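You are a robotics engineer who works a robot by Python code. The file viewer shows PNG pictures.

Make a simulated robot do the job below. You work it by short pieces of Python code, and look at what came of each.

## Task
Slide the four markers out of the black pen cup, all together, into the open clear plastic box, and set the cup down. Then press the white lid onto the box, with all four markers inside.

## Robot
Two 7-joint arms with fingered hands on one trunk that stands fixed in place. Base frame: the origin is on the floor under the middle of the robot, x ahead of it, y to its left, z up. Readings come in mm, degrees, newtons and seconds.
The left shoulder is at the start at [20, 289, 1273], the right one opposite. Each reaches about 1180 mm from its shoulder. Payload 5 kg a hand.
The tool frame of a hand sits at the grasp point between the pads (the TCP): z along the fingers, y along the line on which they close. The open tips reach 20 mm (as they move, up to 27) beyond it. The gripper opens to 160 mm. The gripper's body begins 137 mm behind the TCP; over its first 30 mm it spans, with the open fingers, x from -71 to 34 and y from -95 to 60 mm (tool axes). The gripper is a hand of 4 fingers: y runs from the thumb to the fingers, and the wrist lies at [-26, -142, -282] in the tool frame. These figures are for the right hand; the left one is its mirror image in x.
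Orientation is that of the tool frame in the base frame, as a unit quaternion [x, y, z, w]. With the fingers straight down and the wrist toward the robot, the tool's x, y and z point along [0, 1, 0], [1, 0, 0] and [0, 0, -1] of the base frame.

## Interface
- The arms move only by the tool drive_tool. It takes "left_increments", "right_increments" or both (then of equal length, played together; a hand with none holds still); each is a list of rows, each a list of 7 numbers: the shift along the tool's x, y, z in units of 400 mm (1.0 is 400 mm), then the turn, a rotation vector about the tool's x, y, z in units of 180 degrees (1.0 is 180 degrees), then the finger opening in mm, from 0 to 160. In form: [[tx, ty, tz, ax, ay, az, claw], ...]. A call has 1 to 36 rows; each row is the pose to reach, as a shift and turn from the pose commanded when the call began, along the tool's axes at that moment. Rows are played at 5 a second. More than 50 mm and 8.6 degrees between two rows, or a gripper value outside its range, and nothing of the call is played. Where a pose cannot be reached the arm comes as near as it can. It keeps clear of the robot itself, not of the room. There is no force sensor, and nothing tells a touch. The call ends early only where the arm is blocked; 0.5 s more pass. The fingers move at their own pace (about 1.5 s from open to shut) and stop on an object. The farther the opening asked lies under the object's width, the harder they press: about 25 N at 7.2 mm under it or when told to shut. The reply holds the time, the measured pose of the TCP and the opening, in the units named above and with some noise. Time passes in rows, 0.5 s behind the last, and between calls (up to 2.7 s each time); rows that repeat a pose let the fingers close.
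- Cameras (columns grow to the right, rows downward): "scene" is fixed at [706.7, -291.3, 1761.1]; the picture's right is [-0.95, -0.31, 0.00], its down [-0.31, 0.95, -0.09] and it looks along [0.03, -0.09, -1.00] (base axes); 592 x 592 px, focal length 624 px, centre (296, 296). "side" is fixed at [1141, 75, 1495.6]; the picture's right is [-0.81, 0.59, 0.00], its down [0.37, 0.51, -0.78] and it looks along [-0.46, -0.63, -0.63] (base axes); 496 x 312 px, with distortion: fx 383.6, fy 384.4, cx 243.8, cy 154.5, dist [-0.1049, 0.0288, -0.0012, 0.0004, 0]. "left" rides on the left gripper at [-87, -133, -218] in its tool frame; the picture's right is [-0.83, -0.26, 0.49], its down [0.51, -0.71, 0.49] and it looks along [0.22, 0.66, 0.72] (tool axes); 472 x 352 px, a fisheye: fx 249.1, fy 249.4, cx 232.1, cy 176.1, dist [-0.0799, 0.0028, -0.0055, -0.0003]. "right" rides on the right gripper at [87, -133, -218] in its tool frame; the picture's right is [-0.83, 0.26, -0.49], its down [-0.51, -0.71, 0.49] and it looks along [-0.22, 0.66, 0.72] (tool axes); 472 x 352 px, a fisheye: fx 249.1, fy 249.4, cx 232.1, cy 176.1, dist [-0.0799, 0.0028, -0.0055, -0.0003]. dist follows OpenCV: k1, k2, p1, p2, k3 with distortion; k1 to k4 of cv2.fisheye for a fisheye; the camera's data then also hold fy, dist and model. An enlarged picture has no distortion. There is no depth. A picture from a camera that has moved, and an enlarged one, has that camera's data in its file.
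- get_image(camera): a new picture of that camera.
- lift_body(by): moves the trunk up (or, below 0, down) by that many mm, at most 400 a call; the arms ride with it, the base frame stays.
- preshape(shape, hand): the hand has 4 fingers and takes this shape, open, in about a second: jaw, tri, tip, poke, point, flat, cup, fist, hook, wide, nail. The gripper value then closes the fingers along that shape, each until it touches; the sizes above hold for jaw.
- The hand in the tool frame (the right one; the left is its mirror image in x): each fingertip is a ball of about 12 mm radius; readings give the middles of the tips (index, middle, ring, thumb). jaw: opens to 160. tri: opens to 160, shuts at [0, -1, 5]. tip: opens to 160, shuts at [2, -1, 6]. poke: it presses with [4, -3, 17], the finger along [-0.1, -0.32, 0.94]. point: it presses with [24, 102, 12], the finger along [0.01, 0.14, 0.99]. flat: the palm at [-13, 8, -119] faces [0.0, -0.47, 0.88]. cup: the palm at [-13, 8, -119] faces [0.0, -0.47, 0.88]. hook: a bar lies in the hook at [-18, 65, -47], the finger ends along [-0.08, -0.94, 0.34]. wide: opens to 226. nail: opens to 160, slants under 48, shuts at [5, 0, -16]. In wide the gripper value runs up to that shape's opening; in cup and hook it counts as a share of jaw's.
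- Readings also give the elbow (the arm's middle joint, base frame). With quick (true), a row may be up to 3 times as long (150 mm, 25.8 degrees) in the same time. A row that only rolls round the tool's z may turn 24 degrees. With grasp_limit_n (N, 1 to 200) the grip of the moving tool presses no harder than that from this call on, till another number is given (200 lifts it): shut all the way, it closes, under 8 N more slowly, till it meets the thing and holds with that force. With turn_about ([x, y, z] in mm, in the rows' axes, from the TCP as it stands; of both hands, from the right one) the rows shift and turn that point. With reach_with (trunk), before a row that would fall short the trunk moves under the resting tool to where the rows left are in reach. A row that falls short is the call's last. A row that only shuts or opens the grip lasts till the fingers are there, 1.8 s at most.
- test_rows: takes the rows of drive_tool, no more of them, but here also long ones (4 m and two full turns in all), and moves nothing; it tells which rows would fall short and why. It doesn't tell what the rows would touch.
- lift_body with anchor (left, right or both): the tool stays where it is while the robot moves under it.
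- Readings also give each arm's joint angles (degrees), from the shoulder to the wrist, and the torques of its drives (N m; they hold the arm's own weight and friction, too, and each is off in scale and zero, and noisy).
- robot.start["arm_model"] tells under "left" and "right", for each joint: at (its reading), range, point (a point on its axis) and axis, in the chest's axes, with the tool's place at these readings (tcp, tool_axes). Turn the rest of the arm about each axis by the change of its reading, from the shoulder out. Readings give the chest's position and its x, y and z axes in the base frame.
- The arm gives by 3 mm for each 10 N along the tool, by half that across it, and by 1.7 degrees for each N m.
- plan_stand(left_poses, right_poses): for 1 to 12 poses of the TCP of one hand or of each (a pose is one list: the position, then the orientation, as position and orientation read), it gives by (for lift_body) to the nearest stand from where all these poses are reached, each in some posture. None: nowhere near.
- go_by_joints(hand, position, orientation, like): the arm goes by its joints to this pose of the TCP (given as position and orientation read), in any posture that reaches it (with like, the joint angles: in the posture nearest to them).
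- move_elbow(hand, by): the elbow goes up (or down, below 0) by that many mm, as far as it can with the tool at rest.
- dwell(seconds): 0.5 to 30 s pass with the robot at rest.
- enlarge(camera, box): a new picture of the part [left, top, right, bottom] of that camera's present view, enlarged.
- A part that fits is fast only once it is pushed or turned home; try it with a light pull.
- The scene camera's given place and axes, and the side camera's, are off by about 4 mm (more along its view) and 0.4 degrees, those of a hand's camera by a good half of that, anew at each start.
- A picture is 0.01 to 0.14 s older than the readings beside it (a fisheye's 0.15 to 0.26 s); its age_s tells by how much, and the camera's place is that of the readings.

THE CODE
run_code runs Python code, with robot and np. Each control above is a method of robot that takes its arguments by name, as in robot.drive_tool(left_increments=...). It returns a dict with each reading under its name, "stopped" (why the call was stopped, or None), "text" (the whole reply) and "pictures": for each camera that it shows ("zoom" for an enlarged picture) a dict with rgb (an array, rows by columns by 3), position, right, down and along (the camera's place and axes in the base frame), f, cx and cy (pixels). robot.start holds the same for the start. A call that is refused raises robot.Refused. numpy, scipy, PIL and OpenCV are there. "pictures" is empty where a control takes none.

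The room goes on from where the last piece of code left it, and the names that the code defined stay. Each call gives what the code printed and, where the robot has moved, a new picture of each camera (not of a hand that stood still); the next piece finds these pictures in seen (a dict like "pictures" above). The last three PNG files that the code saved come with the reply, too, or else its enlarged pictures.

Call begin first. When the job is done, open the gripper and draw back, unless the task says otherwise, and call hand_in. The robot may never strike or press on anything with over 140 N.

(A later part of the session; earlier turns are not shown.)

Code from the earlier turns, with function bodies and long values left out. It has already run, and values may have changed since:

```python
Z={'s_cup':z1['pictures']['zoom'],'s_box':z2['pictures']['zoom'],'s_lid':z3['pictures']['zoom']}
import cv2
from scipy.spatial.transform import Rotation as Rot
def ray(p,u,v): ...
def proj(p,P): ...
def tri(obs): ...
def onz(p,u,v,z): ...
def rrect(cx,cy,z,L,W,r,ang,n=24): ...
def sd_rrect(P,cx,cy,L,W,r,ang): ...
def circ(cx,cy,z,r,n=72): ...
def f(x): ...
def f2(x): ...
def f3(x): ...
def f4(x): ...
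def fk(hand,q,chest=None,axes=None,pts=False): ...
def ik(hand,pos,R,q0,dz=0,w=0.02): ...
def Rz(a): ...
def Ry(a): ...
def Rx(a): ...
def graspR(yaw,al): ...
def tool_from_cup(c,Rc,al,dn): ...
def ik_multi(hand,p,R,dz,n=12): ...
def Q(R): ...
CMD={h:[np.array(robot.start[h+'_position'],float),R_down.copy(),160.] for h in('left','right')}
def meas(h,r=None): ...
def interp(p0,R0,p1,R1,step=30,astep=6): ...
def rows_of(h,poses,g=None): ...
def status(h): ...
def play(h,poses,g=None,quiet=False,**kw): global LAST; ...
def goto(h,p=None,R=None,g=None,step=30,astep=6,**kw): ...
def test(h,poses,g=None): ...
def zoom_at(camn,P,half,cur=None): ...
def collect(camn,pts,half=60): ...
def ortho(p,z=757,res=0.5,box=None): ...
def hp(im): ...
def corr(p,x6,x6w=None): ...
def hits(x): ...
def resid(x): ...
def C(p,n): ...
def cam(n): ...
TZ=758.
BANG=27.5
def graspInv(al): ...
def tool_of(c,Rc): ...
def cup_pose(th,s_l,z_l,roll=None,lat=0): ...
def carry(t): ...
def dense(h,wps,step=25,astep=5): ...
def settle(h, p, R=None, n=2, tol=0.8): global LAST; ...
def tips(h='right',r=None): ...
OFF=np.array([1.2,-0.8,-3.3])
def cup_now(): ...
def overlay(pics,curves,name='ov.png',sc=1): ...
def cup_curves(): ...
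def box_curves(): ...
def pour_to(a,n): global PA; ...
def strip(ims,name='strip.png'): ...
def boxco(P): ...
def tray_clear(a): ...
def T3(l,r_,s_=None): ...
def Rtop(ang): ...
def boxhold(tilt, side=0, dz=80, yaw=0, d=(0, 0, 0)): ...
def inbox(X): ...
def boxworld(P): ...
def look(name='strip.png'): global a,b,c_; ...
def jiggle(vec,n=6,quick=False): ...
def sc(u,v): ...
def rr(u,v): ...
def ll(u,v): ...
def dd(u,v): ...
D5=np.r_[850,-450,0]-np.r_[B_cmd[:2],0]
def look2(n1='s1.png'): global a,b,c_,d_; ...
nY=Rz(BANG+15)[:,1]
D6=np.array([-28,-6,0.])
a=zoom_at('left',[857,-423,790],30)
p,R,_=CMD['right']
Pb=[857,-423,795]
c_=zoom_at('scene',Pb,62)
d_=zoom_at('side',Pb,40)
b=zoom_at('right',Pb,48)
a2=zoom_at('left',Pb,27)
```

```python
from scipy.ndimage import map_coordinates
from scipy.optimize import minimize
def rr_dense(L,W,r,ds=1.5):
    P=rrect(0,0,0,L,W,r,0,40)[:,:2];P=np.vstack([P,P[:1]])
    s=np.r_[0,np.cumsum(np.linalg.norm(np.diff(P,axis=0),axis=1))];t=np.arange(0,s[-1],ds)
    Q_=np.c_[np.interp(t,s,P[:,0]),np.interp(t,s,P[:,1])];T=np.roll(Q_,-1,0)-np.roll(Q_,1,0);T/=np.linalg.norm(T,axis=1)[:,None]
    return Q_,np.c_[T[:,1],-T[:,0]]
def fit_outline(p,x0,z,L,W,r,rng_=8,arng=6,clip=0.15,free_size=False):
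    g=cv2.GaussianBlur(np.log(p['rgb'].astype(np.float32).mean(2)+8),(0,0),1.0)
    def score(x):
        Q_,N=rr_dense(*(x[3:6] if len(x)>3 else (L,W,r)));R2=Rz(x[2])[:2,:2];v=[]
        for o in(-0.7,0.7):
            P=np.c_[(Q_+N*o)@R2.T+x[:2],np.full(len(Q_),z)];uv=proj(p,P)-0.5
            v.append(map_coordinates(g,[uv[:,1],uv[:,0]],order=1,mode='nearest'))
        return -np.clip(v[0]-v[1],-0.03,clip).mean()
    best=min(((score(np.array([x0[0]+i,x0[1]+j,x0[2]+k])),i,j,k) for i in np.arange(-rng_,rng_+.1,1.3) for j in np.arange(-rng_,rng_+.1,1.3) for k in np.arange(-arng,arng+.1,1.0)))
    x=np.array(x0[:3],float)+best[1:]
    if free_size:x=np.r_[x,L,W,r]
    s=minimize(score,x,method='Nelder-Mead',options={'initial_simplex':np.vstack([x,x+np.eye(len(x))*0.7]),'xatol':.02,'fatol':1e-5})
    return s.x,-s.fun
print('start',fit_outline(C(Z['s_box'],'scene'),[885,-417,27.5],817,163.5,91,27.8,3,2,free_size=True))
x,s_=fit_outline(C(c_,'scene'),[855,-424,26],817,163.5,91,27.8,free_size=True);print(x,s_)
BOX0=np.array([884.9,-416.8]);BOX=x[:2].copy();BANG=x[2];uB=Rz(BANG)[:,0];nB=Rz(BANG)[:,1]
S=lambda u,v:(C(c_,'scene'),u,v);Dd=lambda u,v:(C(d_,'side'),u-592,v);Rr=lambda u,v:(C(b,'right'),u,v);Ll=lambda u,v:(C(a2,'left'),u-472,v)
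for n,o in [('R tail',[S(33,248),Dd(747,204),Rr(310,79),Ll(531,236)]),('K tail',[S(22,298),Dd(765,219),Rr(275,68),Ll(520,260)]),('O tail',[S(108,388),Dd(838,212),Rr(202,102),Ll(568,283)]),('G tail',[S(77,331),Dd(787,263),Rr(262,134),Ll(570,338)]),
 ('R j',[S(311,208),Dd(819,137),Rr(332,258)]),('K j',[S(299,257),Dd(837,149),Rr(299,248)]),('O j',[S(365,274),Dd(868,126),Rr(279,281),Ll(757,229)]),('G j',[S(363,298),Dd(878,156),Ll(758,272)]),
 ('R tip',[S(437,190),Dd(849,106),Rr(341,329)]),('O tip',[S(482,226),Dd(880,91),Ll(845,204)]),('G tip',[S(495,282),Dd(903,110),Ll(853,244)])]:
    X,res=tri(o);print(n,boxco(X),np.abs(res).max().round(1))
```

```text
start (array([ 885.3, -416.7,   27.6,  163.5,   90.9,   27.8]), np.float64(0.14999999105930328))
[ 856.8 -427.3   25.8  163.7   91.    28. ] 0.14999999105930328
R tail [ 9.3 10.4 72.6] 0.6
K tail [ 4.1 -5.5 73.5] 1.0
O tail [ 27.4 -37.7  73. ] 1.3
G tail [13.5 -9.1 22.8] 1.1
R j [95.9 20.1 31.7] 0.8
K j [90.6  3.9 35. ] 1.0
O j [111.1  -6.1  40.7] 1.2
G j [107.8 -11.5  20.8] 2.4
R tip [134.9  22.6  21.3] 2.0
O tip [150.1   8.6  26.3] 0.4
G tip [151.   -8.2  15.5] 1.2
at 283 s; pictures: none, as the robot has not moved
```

```python
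LAST=robot.preshape(shape='poke',hand='right');print(LAST['text'])
CMD['right'][2]=LAST['right_finger_gap']
P=meas('right')[0]
b=zoom_at('right',P,100);d_=zoom_at('side',P+[0,0,40],70);a=zoom_at('left',P+[0,0,40],50)
strip([b,d_,a])
```

```text
clock: 284.9
left_position: [668.1, 150.3, 1066.4]
left_orientation: [0.906, 0.422, 0.0, 0.001]
left_finger_gap: 160.0
left_shape: jaw
left_fingertips: [[-10.8, 91.0, 5.1], [18.9, 93.2, 5.5], [47.9, 92.7, 0.6], [0.2, -93.7, 3.2]]
left_joint angles: [123.2, 44.3, 57.3, 109.8, 94.1, 39.9, -155.2]
left_joint torques: [39.39, -4.77, 27.07, -7.12, -0.94, -2.93, 0.42]
left_elbow: [314.9, 582.8, 1447.0]
right_position: [759.1, -588.0, 1003.6]
right_orientation: [0.765, 0.644, -0.002, 0.0]
right_finger_gap: 0.0
right_shape: poke
right_fingertips: [[5.1, 8.1, 6.8], [-17.3, -5.0, -68.6], [-44.9, -9.7, -79.6], [17.8, -0.7, -59.9]]
right_joint angles: [139.2, 50.2, 14.4, 90.0, 96.7, 28.0, -139.3]
right_joint torques: [38.37, -23.28, 22.41, -11.21, -0.64, -3.02, 0.47]
right_elbow: [237.1, -628.6, 1478.3]
trunk travel left (down, up): [-280.0, 410.0]
chest position: [9.6, -2.1, 1276.8]
chest axes: [[1.0, 0.0, -0.0074], [0.0001, 1.0, 0.0017], [0.0074, -0.0017, 1.0]]
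at 285 s; pictures: scene, right, side, strip.png
```

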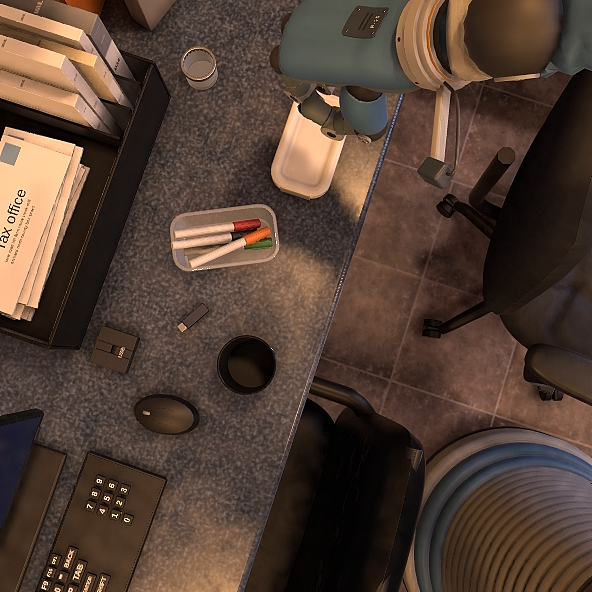

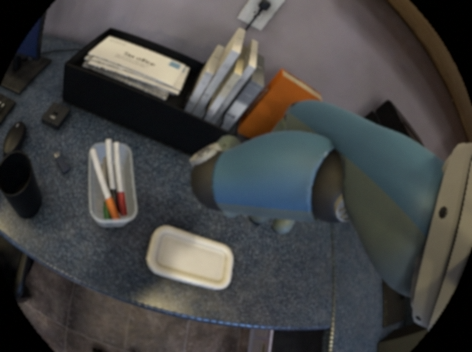

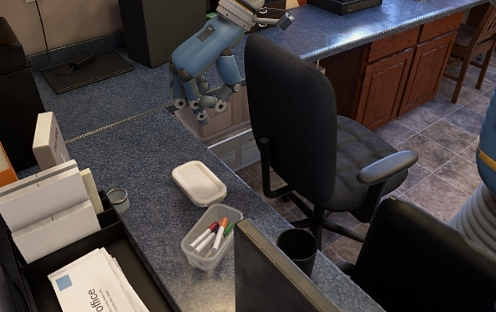

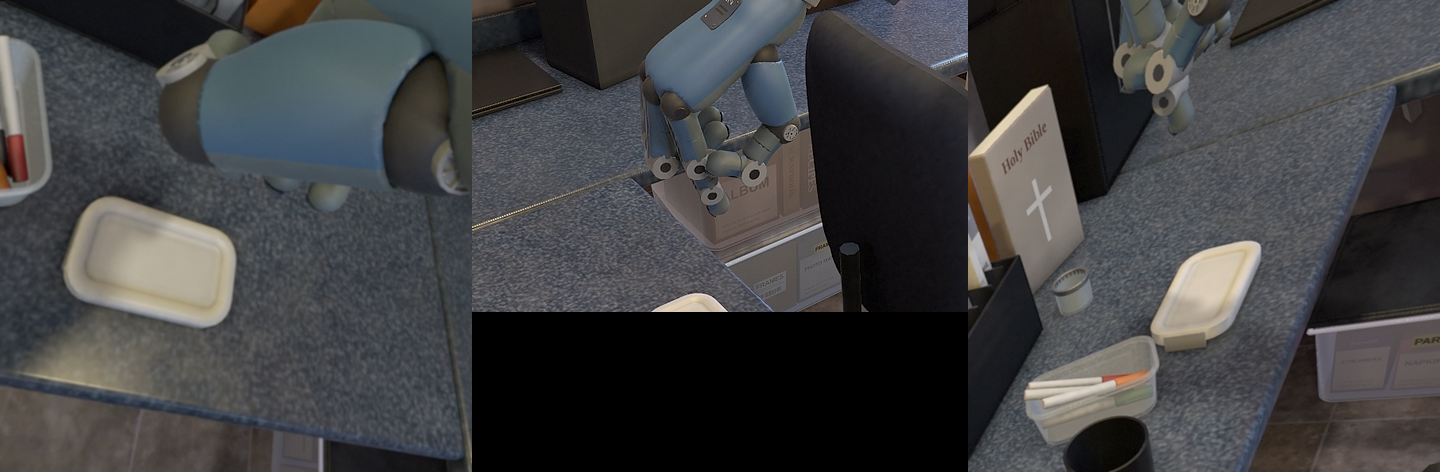

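```python
FT=np.array([5.1,8.1,6.8])
def b2w(s,y,z): return np.r_[BOX,TZ]+Rz(BANG+180)@np.array([s-82,y,z])
RP=Rtop(BANG+90)
def fpose(s,y,z,R=None):
    R=RP if R is None else R
    return b2w(s,y,z)-R@FT+OFF,R
def fnow():
    p,R=meas('right');return boxco(p+R@FT)
def fgo(s,y,z,step=3,R=None):
    goto('right',*fpose(s,y,z,R),step=step,quiet=True);print('finger',fnow(),'want',(s,y,z),LAST['stopped'])
def look3(name='s1.png'):
    global a,b,d_
    Pb=b2w(60,0,45)
    d_=zoom_at('side',Pb,32);a=zoom_at('left',b2w(80,0,40),27);b=zoom_at('right',b2w(80,0,40),60);strip([d_,a,b],name)
test('right',[fpose(-15,-9,150),fpose(-15,-9,78)])
goto('right',*fpose(-15,-9,160))
fgo(-15,-9,100,15);fgo(-13,-9,79,5)
look3()
overlay([(d_,'side'),(a,'left')],[(np.array([b2w(*fnow())]),'red')],'ov.png',1.5)
```

```text
right hand would fall short: row 1, 2 (row 1: joint 7 at its end (1 is at the shoulder); short by 95.0 mm and 13.0 degrees; another posture of the arm reaches the last pose; with reach_with the robot looks for a place from which the rows are in reach)
right fingertips at the last pose, as now bent (base frame): [[941.0, -378.0, 835.0], [938.0, -403.0, 910.0], [946.0, -431.0, 923.0], [927.0, -371.0, 902.0]]
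right p [ 874.5 -452.2  950.4] err [-61.8 -66.3  28.9] rot err [-0.34, -0.33, -12.87] gap 0.0 q [93.8, 50.2, 77.8, 70.3, 89.1, 44.9, -170.5] elbow [331.9, -612.6, 1294.3] t 287.8 stop None
finger [ 65.9  26.8 125.4] want (-15, -9, 100) None
finger [ 69.3  27.1 105.2] want (-13, -9, 79) None
at 291 s; pictures: scene, right, side, s1.png, ov.png
```

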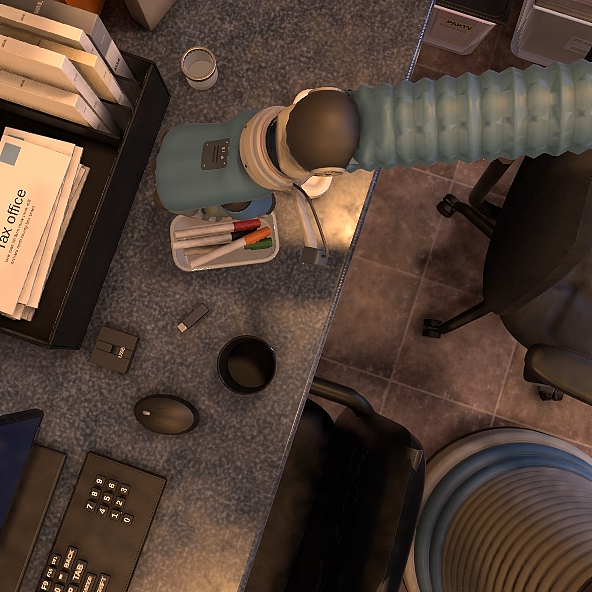

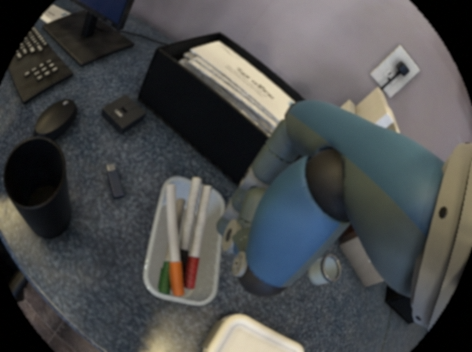

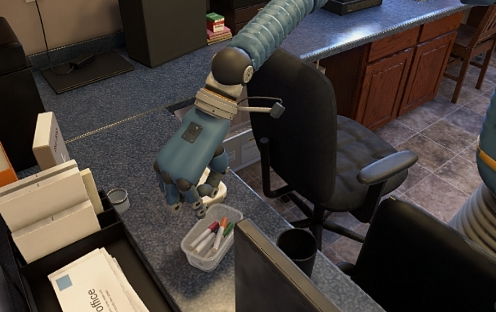

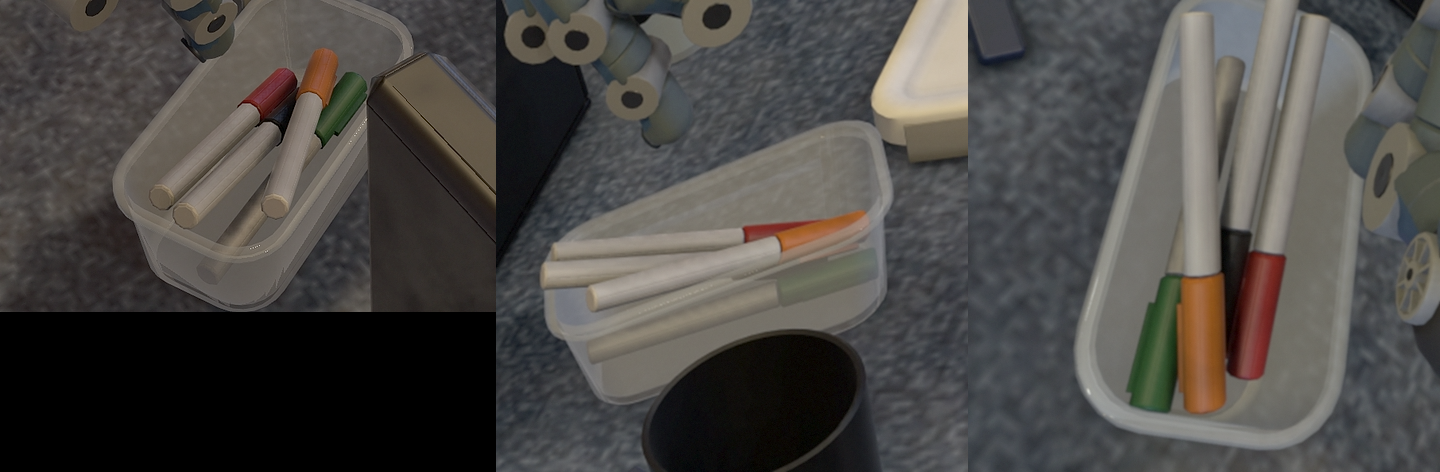

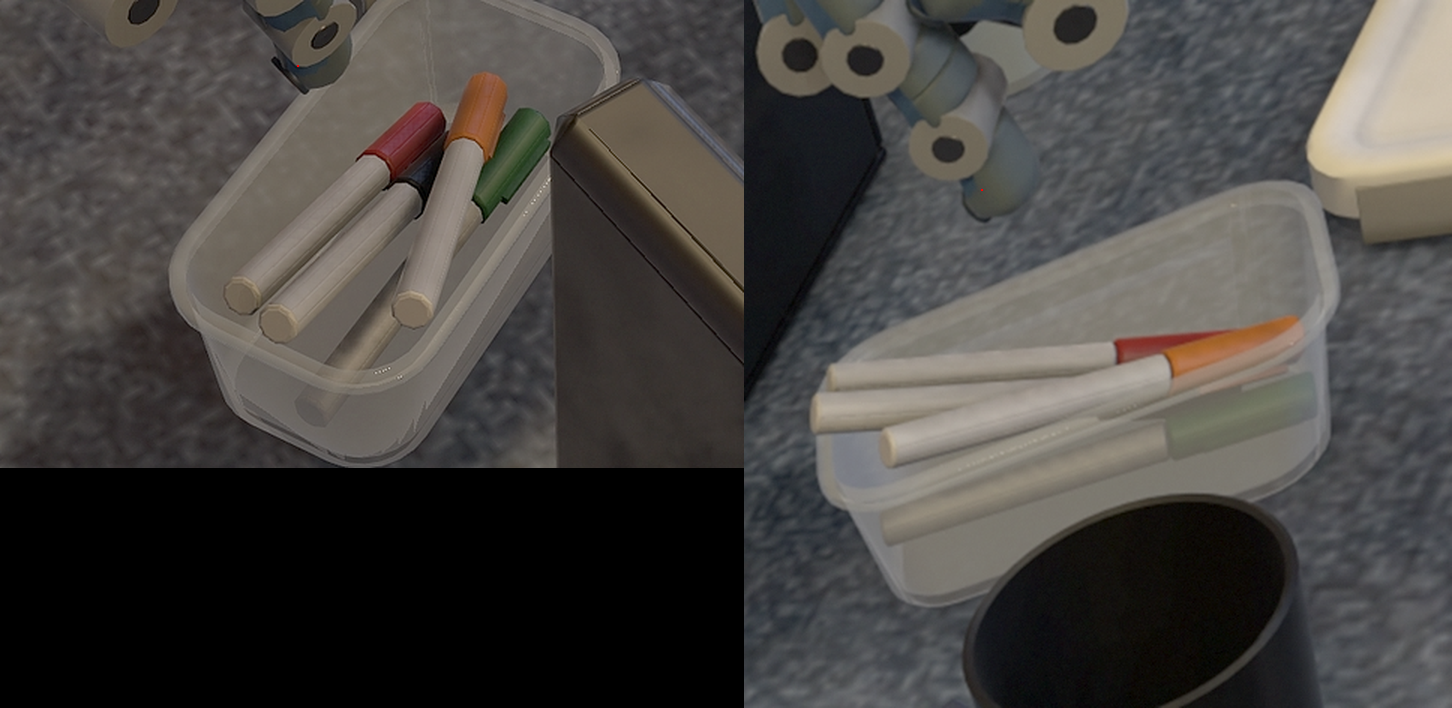

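```python
def resync(h):
    global LAST
    ps=[];Rs=[]
    for i in range(3):
        LAST=robot.dwell(seconds=0.5);p,R=meas(h);ps.append(p);Rs.append(R)
    CMD[h]=[np.mean(ps,0)+(OFF if h=='right' else 0),Rot.from_matrix(np.array(Rs)).mean().as_matrix(),CMD[h][2]]
def play(h,poses,g=None,quiet=False,tol=9,**kw):
    global LAST
    for i in range(0,len(poses),36):
        ch=poses[i:i+36];rows=rows_of(h,ch,g)
        LAST=robot.drive_tool(**{h+'_increments':rows},**kw)
        CMD[h]=[np.array(ch[-1][0],float),ch[-1][1].copy(),rows[-1][6]]
        p,R=meas(h)
        if LAST['stopped'] or 'short' in LAST['text'] or np.linalg.norm(p-CMD[h][0])>tol or Rot.from_matrix(R@CMD[h][1].T).magnitude()>0.06:
            print(LAST['text']);status(h);raise RuntimeError('move did not arrive')
    if not quiet: status(h)
    return True
print(LAST['text'][:600])
resync('right')
goto('right',CMD['right'][0]+[-30,0,90],step=20)
pt,Rt=fpose(20,-9,200)
print(ik_multi('right',pt,Rt,0,10)[:4])
```

```text
clock: 290.5
left_position: [668.5, 150.2, 1066.2]
left_orientation: [0.906, 0.422, 0.0, 0.001]
left_finger_gap: 160.0
left_shape: jaw
left_fingertips: [[-10.8, 91.0, 5.1], [18.9, 93.2, 5.5], [47.9, 92.7, 0.6], [0.2, -93.7, 3.2]]
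left_joint angles: [123.2, 44.3, 57.2, 110.0, 93.8, 39.8, -154.8]
left_joint torques: [40.74, -6.32, 27.1, -5.22, -0.93, -3.18, 0.24]
left_elbow: [312.8, 578.6, 1449.3]
right_position: [873.2, -452.9, 870.0]
right_orientation: [0.624, 0.782, -0.001, 0.004]
right_finger_gap: 0.0
right_shape: poke
right_fingertips: [[6.5, 0.9, 5.6], [-16.3, -4.7, -73.6], [-45.0, -11.4, 
right p [ 842.4 -453.4  960.1] err [-2.   0.2  3.4] rot err [-0.07, -0.09, 0.0] gap 0.0 q [96.6, 54.4, 75.5, 77.9, 86.6, 45.0, -166.1] elbow [307.0, -635.4, 1303.1] t 293.6 stop None
[(np.float64(53.11766530857236), array([109.9,  31.5,  35.1,  55.1, -26.9, -34. , -33.4])), (np.float64(29.298305814262523), array([113.4,   6.3, -20.1,  55.1,  60.7, -42.5, -76.5])), (np.float64(29.1108120814758), array([ 113.3,    6.1,  -20.5,   55.1, -118.8,   42.7,  103.4])), (np.float64(27.936272931308906), array([ 114.9,   12.2,   -8.1,   55.1, -136.1,   37.3,  109.8]))]
at 294 s; pictures: scene, right, side
```

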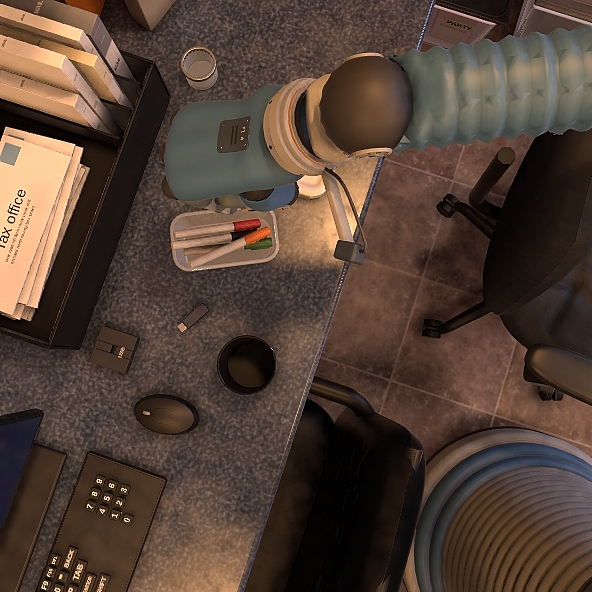

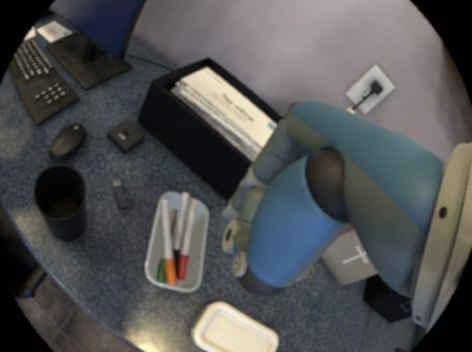

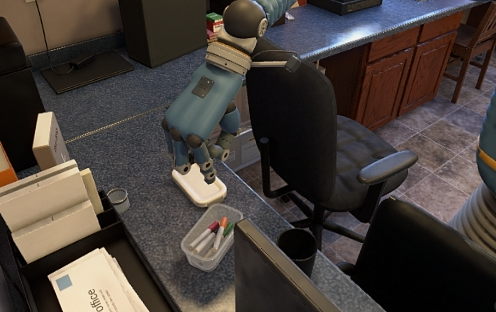

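```python
goto('right',[780,-450,1050],step=25)
pt=np.array([790,-430,1050.])
LAST=robot.go_by_joints(hand='right',position=list(pt),orientation=Q(RP),like=[135,35,10,85,-45,-15,-20])
CMD['right']=[pt,RP,0.];status('right');print(LAST['right_fingertips'])
LAST=robot.dwell(seconds=0.5);print(LAST['right_fingertips'])
FT=np.array([6.3,0.9,5.6])
r=test('right',[fpose(-15,-9,150),fpose(-15,-9,78),fpose(20,-9,40)])
```

```text
right p [ 778.5 -451.8 1053.2] err [-1.5 -1.8  3.2] rot err [-0.0, -0.0, 0.0] gap 0.0 q [106.2, 61.8, 75.7, 90.8, 85.7, 53.9, -161.2] elbow [253.6, -667.7, 1337.1] t 295.7 stop None
right p [ 790.9 -430.6 1050.4] err [ 0.9 -0.6  0.4] rot err [0.19, -0.12, -0.05] gap 0.0 q [135.2, 41.4, 20.9, 84.5, -33.9, -28.2, -24.6] elbow [283.2, -574.8, 1498.5] t 300.6 stop None
[[5.8, -0.1, 5.0], [-16.3, -4.7, -73.6], [-45.0, -11.4, -86.5], [11.0, -5.9, -64.4]]
[[5.8, -0.1, 5.0], [-16.3, -4.7, -73.6], [-45.0, -11.4, -86.5], [11.0, -5.9, -64.4]]
every row is in reach
right fingertips at the last pose, as now bent (base frame): [[909.0, -394.0, 795.0], [914.0, -416.0, 873.0], [921.0, -444.0, 886.0], [902.0, -392.0, 864.0]]
at 301 s; pictures: scene, right, side
```

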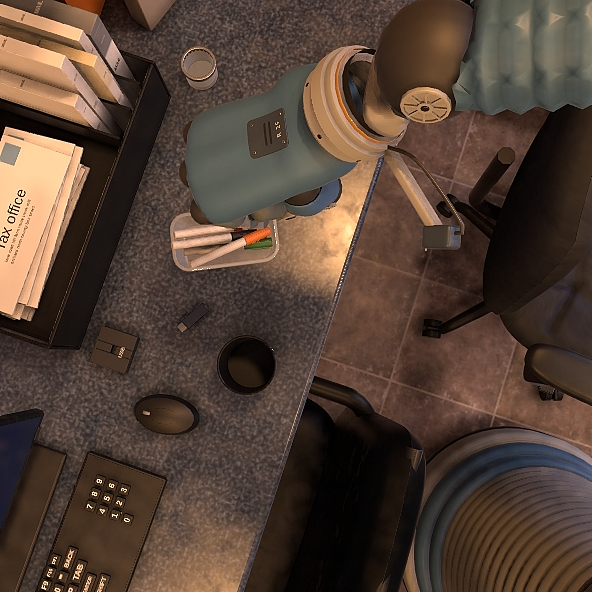

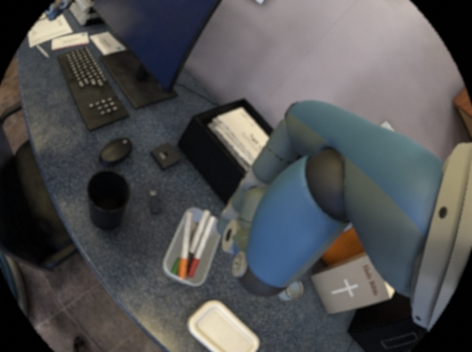

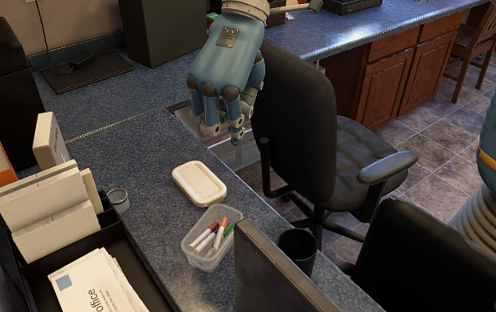

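```python
FT=np.array([5.9,0.,5.1])
def upd_off(n=3):
    global OFF,LAST
    ps=[]
    for i in range(n): LAST=robot.dwell(seconds=0.5);ps.append(meas('right')[0])
    OFF=CMD['right'][0]-np.mean(ps,0);print('OFF',OFF)
OFF=np.zeros(3)
goto('right',*fpose(-15,-9,150));upd_off()
fgo(-15,-9,100,12);upd_off();fgo(-13,-9,79,5)
look3()
overlay([(d_,'side'),(a,'left')],[(np.array([b2w(*fnow())]),'red')],'ov.png',1.5)
```

```text
right p [ 942.4 -382.   912.2] err [-0.4  0.3 -0.9] rot err [0.1, -0.06, -0.05] gap 0.0 q [102.1, 27.1, 38.2, 45.7, -24.6, -34.3, -36.2] elbow [425.1, -474.0, 1337.4] t 304.0 stop None
OFF [ 0.1 -0.5  0.8]
finger [-15.2  -8.5  99.6] want (-15, -9, 100) None
OFF [-0.2 -0.2  1.3]
finger [-12.7  -9.4  80. ] want (-13, -9, 79) None
at 310 s; pictures: scene, right, side, s1.png, ov.png
```

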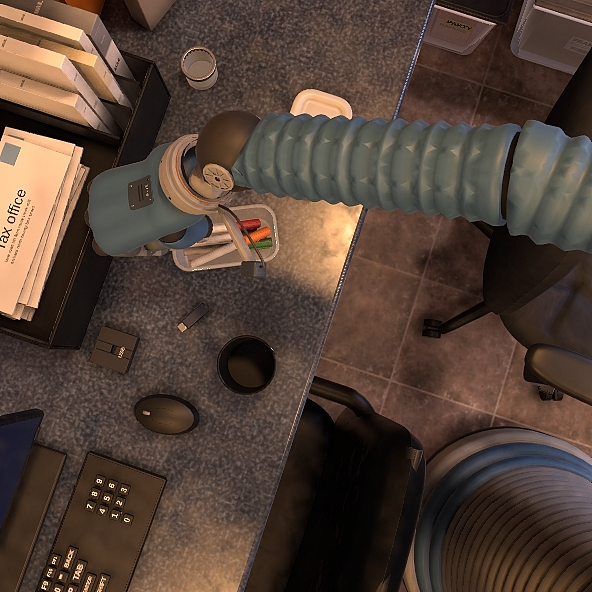

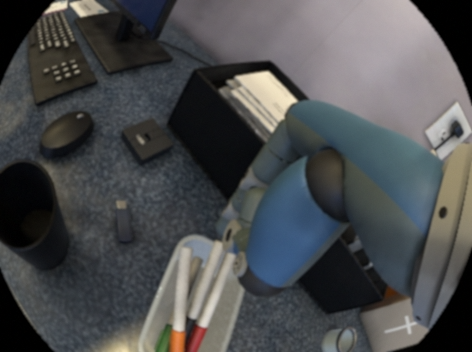

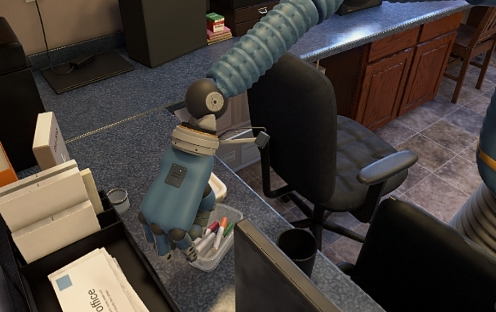

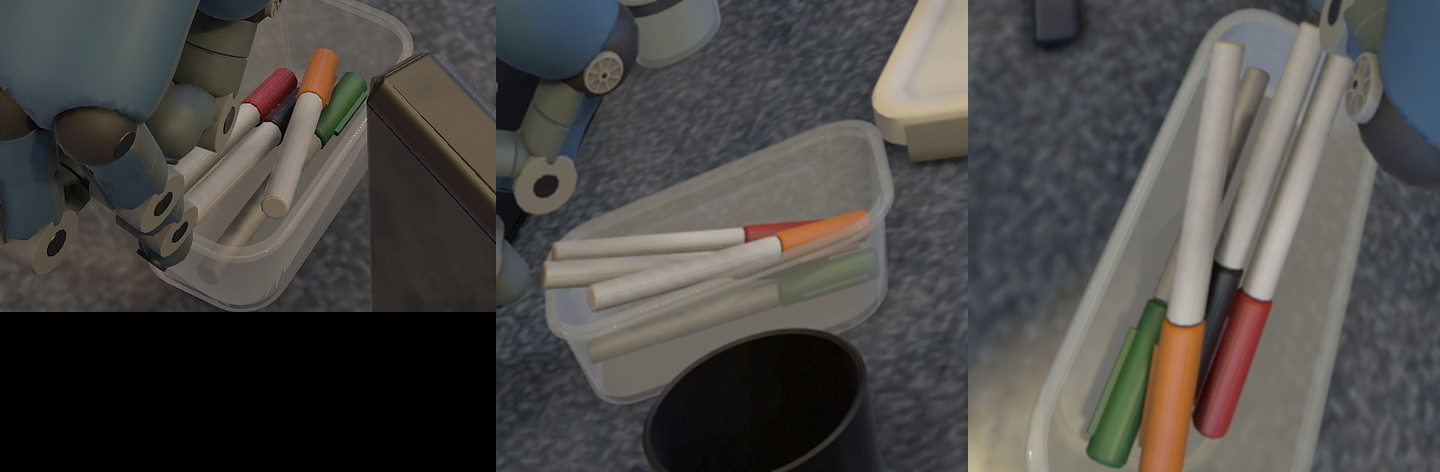

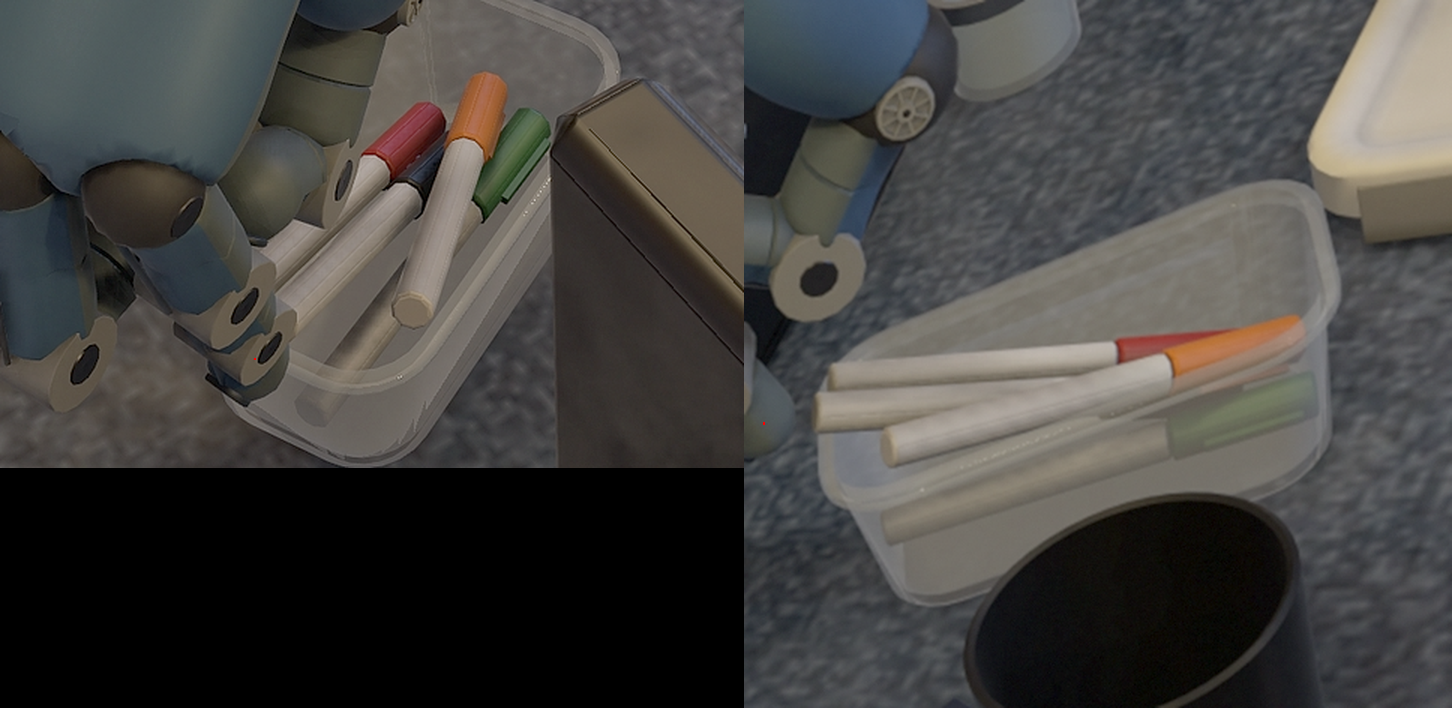

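```python
ims=[]
for s_,z_ in [(-4,78),(0,77),(4,76)]:
    fgo(s_,-9,z_,2);ims.append(zoom_at('left',b2w(70,0,45),29))
strip(ims,'s1.png')
b=zoom_at('right',b2w(60,0,50),65);c_=zoom_at('scene',b2w(20,0,50),95);strip([b,c_],'s2.png')
```

```text
finger [-3.4 -8.2 79.5] want (-4, -9, 78) None
finger [-0.7 -8.3 77.1] want (0, -9, 77) None
finger [ 3.3 -8.9 77. ] want (4, -9, 76) None
at 314 s; pictures: scene, right, side, s1.png, s2.png
```

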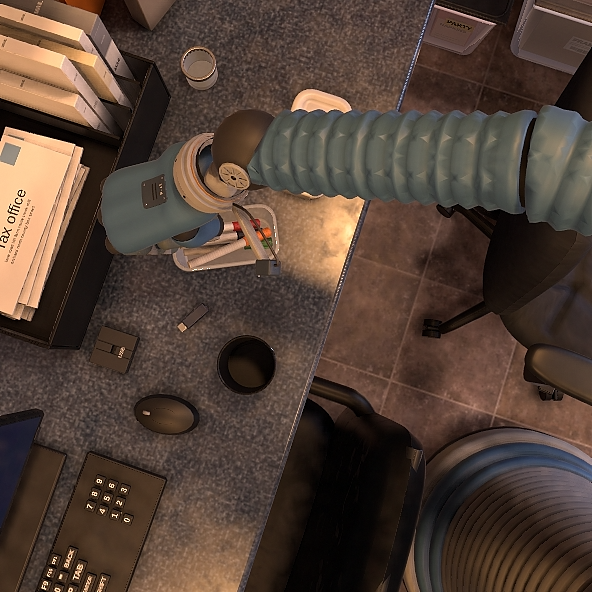

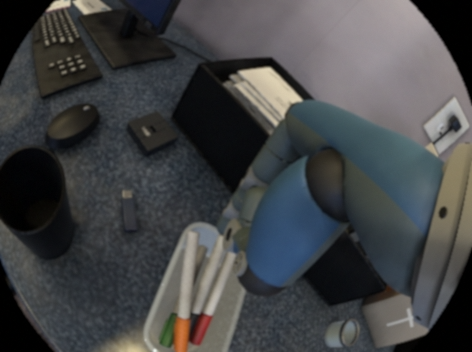

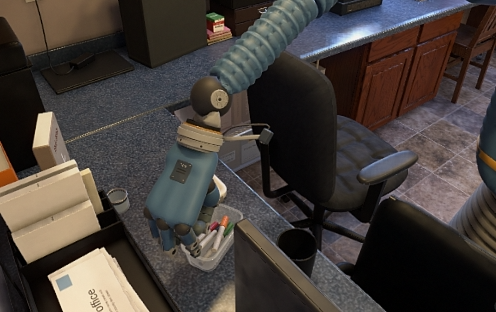

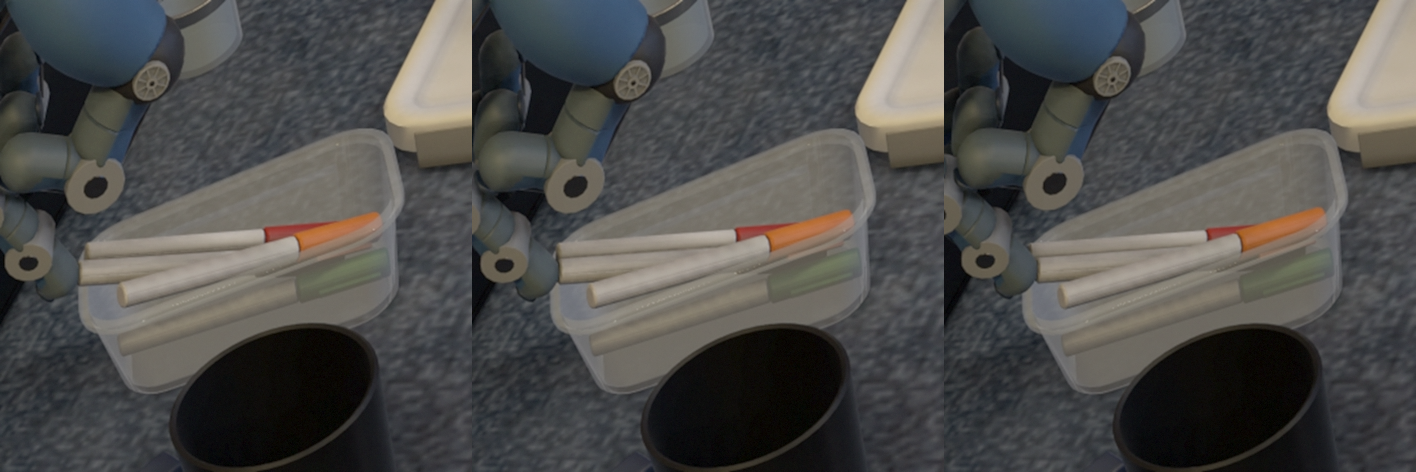

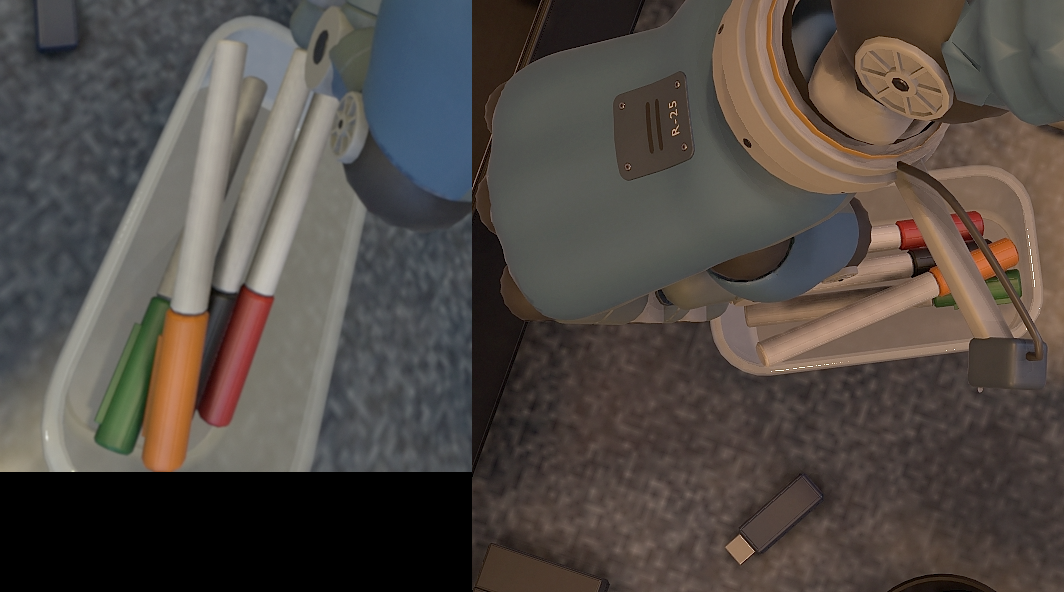

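```python
ims=[]
for s_,z_ in [(8,75),(12,75),(16,74)]:
    fgo(s_,-9,z_,2);ims.append(zoom_at('left',b2w(70,0,45),29))
strip(ims,'s1.png')
b=zoom_at('right',b2w(70,0,50),65);c_=zoom_at('scene',b2w(80,0,50),65);strip([b,c_],'s2.png')
```

```text
finger [ 8.9 -8.3 76.7] want (8, -9, 75) None
finger [12.2 -8.7 77.3] want (12, -9, 75) None
finger [16.  -9.4 74.2] want (16, -9, 74) None
at 316 s; pictures: scene, right, side, s1.png, s2.png
```

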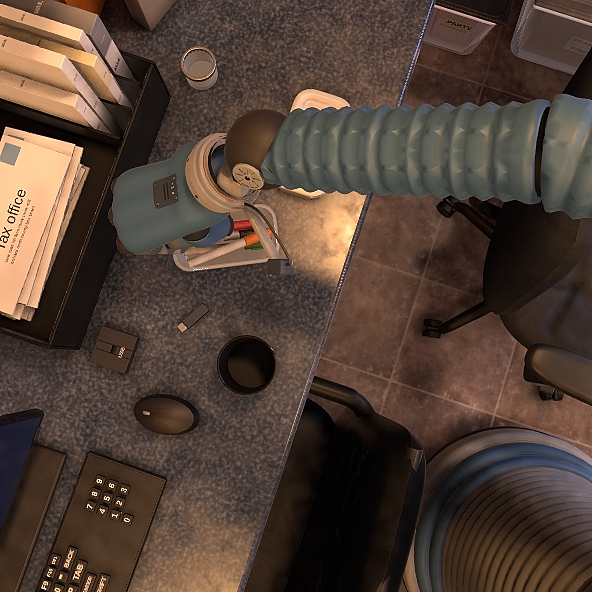

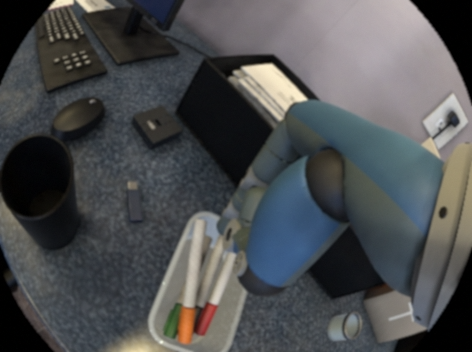

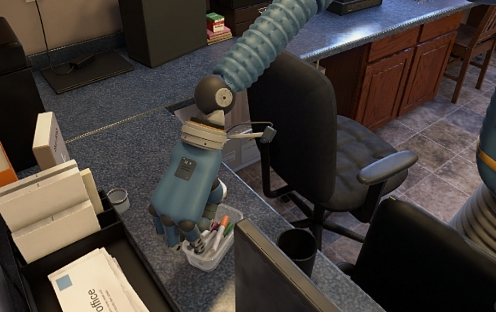

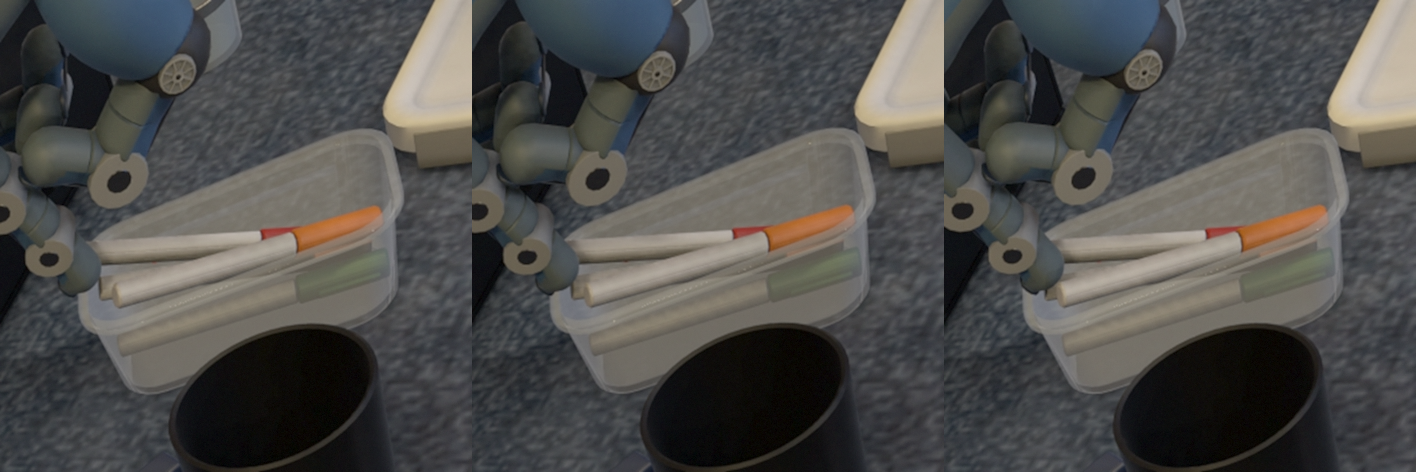

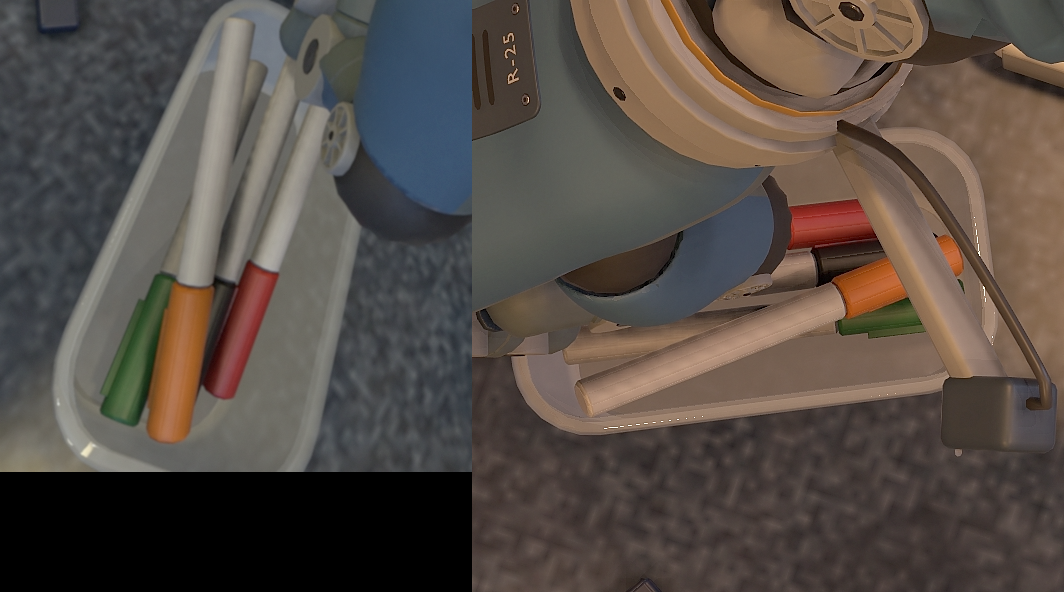

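```python
fgo(14,-9,100,8);fgo(-6,12,98,10);fgo(-7,12,77,5)
ims=[]
for s_,z_ in [(0,76),(4,75),(8,74)]:
    fgo(s_,12,z_,2);ims.append(zoom_at('left',b2w(70,0,45),29))
strip(ims,'s1.png')
b=zoom_at('right',b2w(70,0,50),65);c_=zoom_at('scene',b2w(80,0,50),65);strip([b,c_],'s2.png')
```

```text
finger [ 15.2  -9.1 101.5] want (14, -9, 100) None
finger [-4.8 10.6 99.7] want (-6, 12, 98) None
finger [-6.9 12.9 78.2] want (-7, 12, 77) None
finger [ 0.3 13.2 76.2] want (0, 12, 76) None
finger [ 4.2 12.3 75.7] want (4, 12, 75) None
finger [ 8.2 12.6 75.8] want (8, 12, 74) None
at 324 s; pictures: scene, right, side, s1.png, s2.png
```

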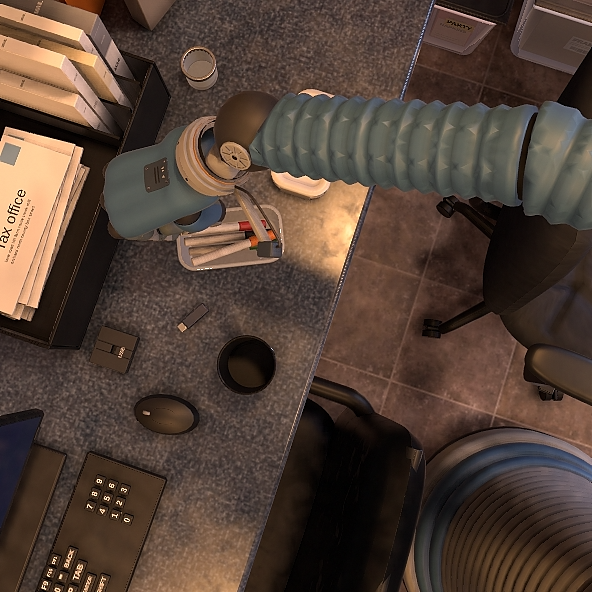

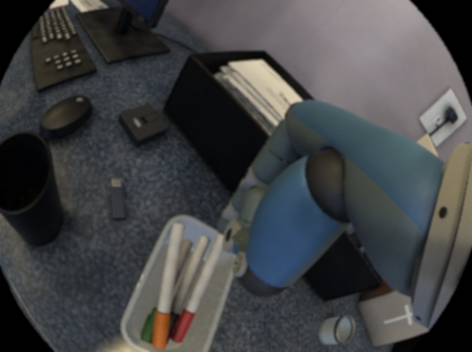

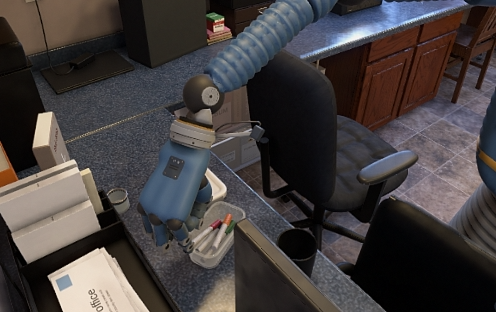

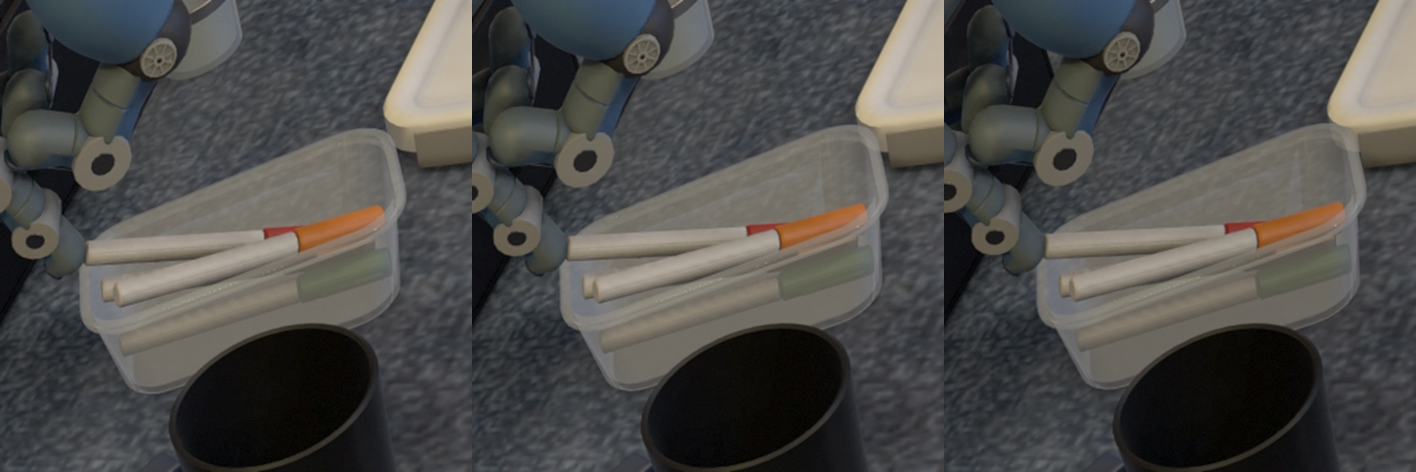

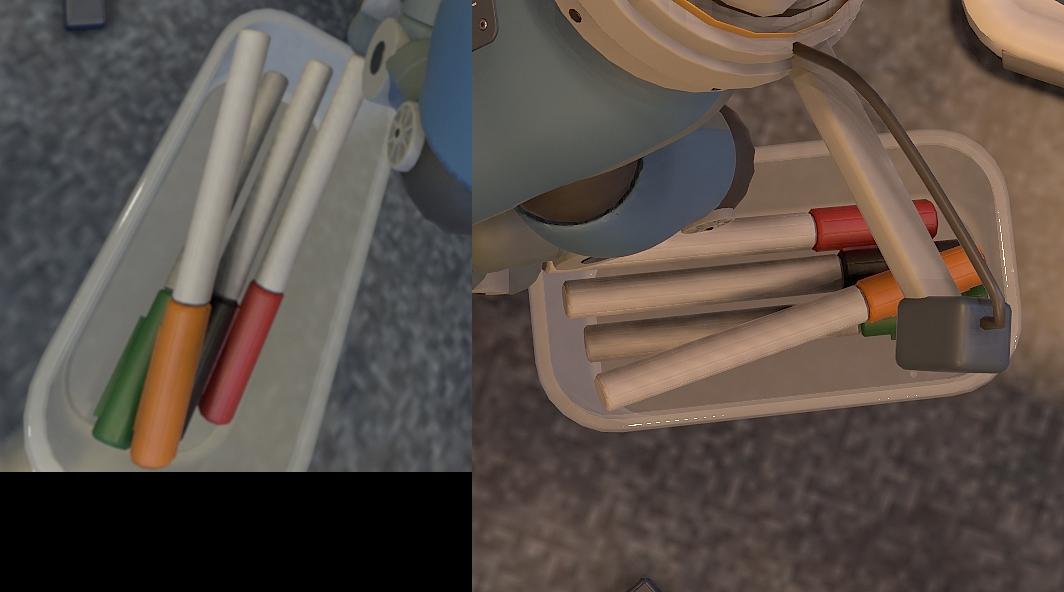

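```python
fgo(4,12,80,3);fgo(4,12,130,15)
goto('right',[850,-540,960],step=30)
LAST=robot.dwell(seconds=0.5)
def survey():
    global c_,d_,b,a2,BOX,BANG,uB,nB
    Pb=np.r_[BOX,795]
    c_=zoom_at('scene',Pb,62);d_=zoom_at('side',Pb,40);b=zoom_at('right',Pb,55);a2=zoom_at('left',Pb,27)
    x,s_=fit_outline(C(c_,'scene'),[*BOX,BANG],817,163.6,91,27.9,11,5,clip=0.5);print('box',x,round(s_,2),'from start',x[:2]-BOX0)
    BOX=x[:2].copy();BANG=x[2];uB=Rz(BANG)[:,0];nB=Rz(BANG)[:,1]
    strip([c_,d_],'s1.png');strip([b,a2],'s2.png')
survey()
P=meas('right')[0];hl=zoom_at('left',P+[20,0,30],30);hs=zoom_at('side',P+[20,0,30],45);HP_=meas('right')
strip([hl,hs],'s3.png')
```

```text
finger [ 4.1 12.6 79.8] want (4, 12, 80) None
finger [  4.2  14.  130.1] want (4, 12, 130) None
right p [ 849.8 -540.9  960.1] err [-0.2 -0.9  0.1] rot err [0.23, -0.28, 0.05] gap 0.0 q [113.1, 46.0, 36.1, 60.3, -29.5, -36.6, -42.7] elbow [330.9, -595.7, 1382.8] t 328.1 stop None
box [ 848.3 -430.4   24.8] 0.47 from start [-36.6 -13.6]
at 329 s; pictures: scene, right, side, s1.png, s2.png, s3.png
```

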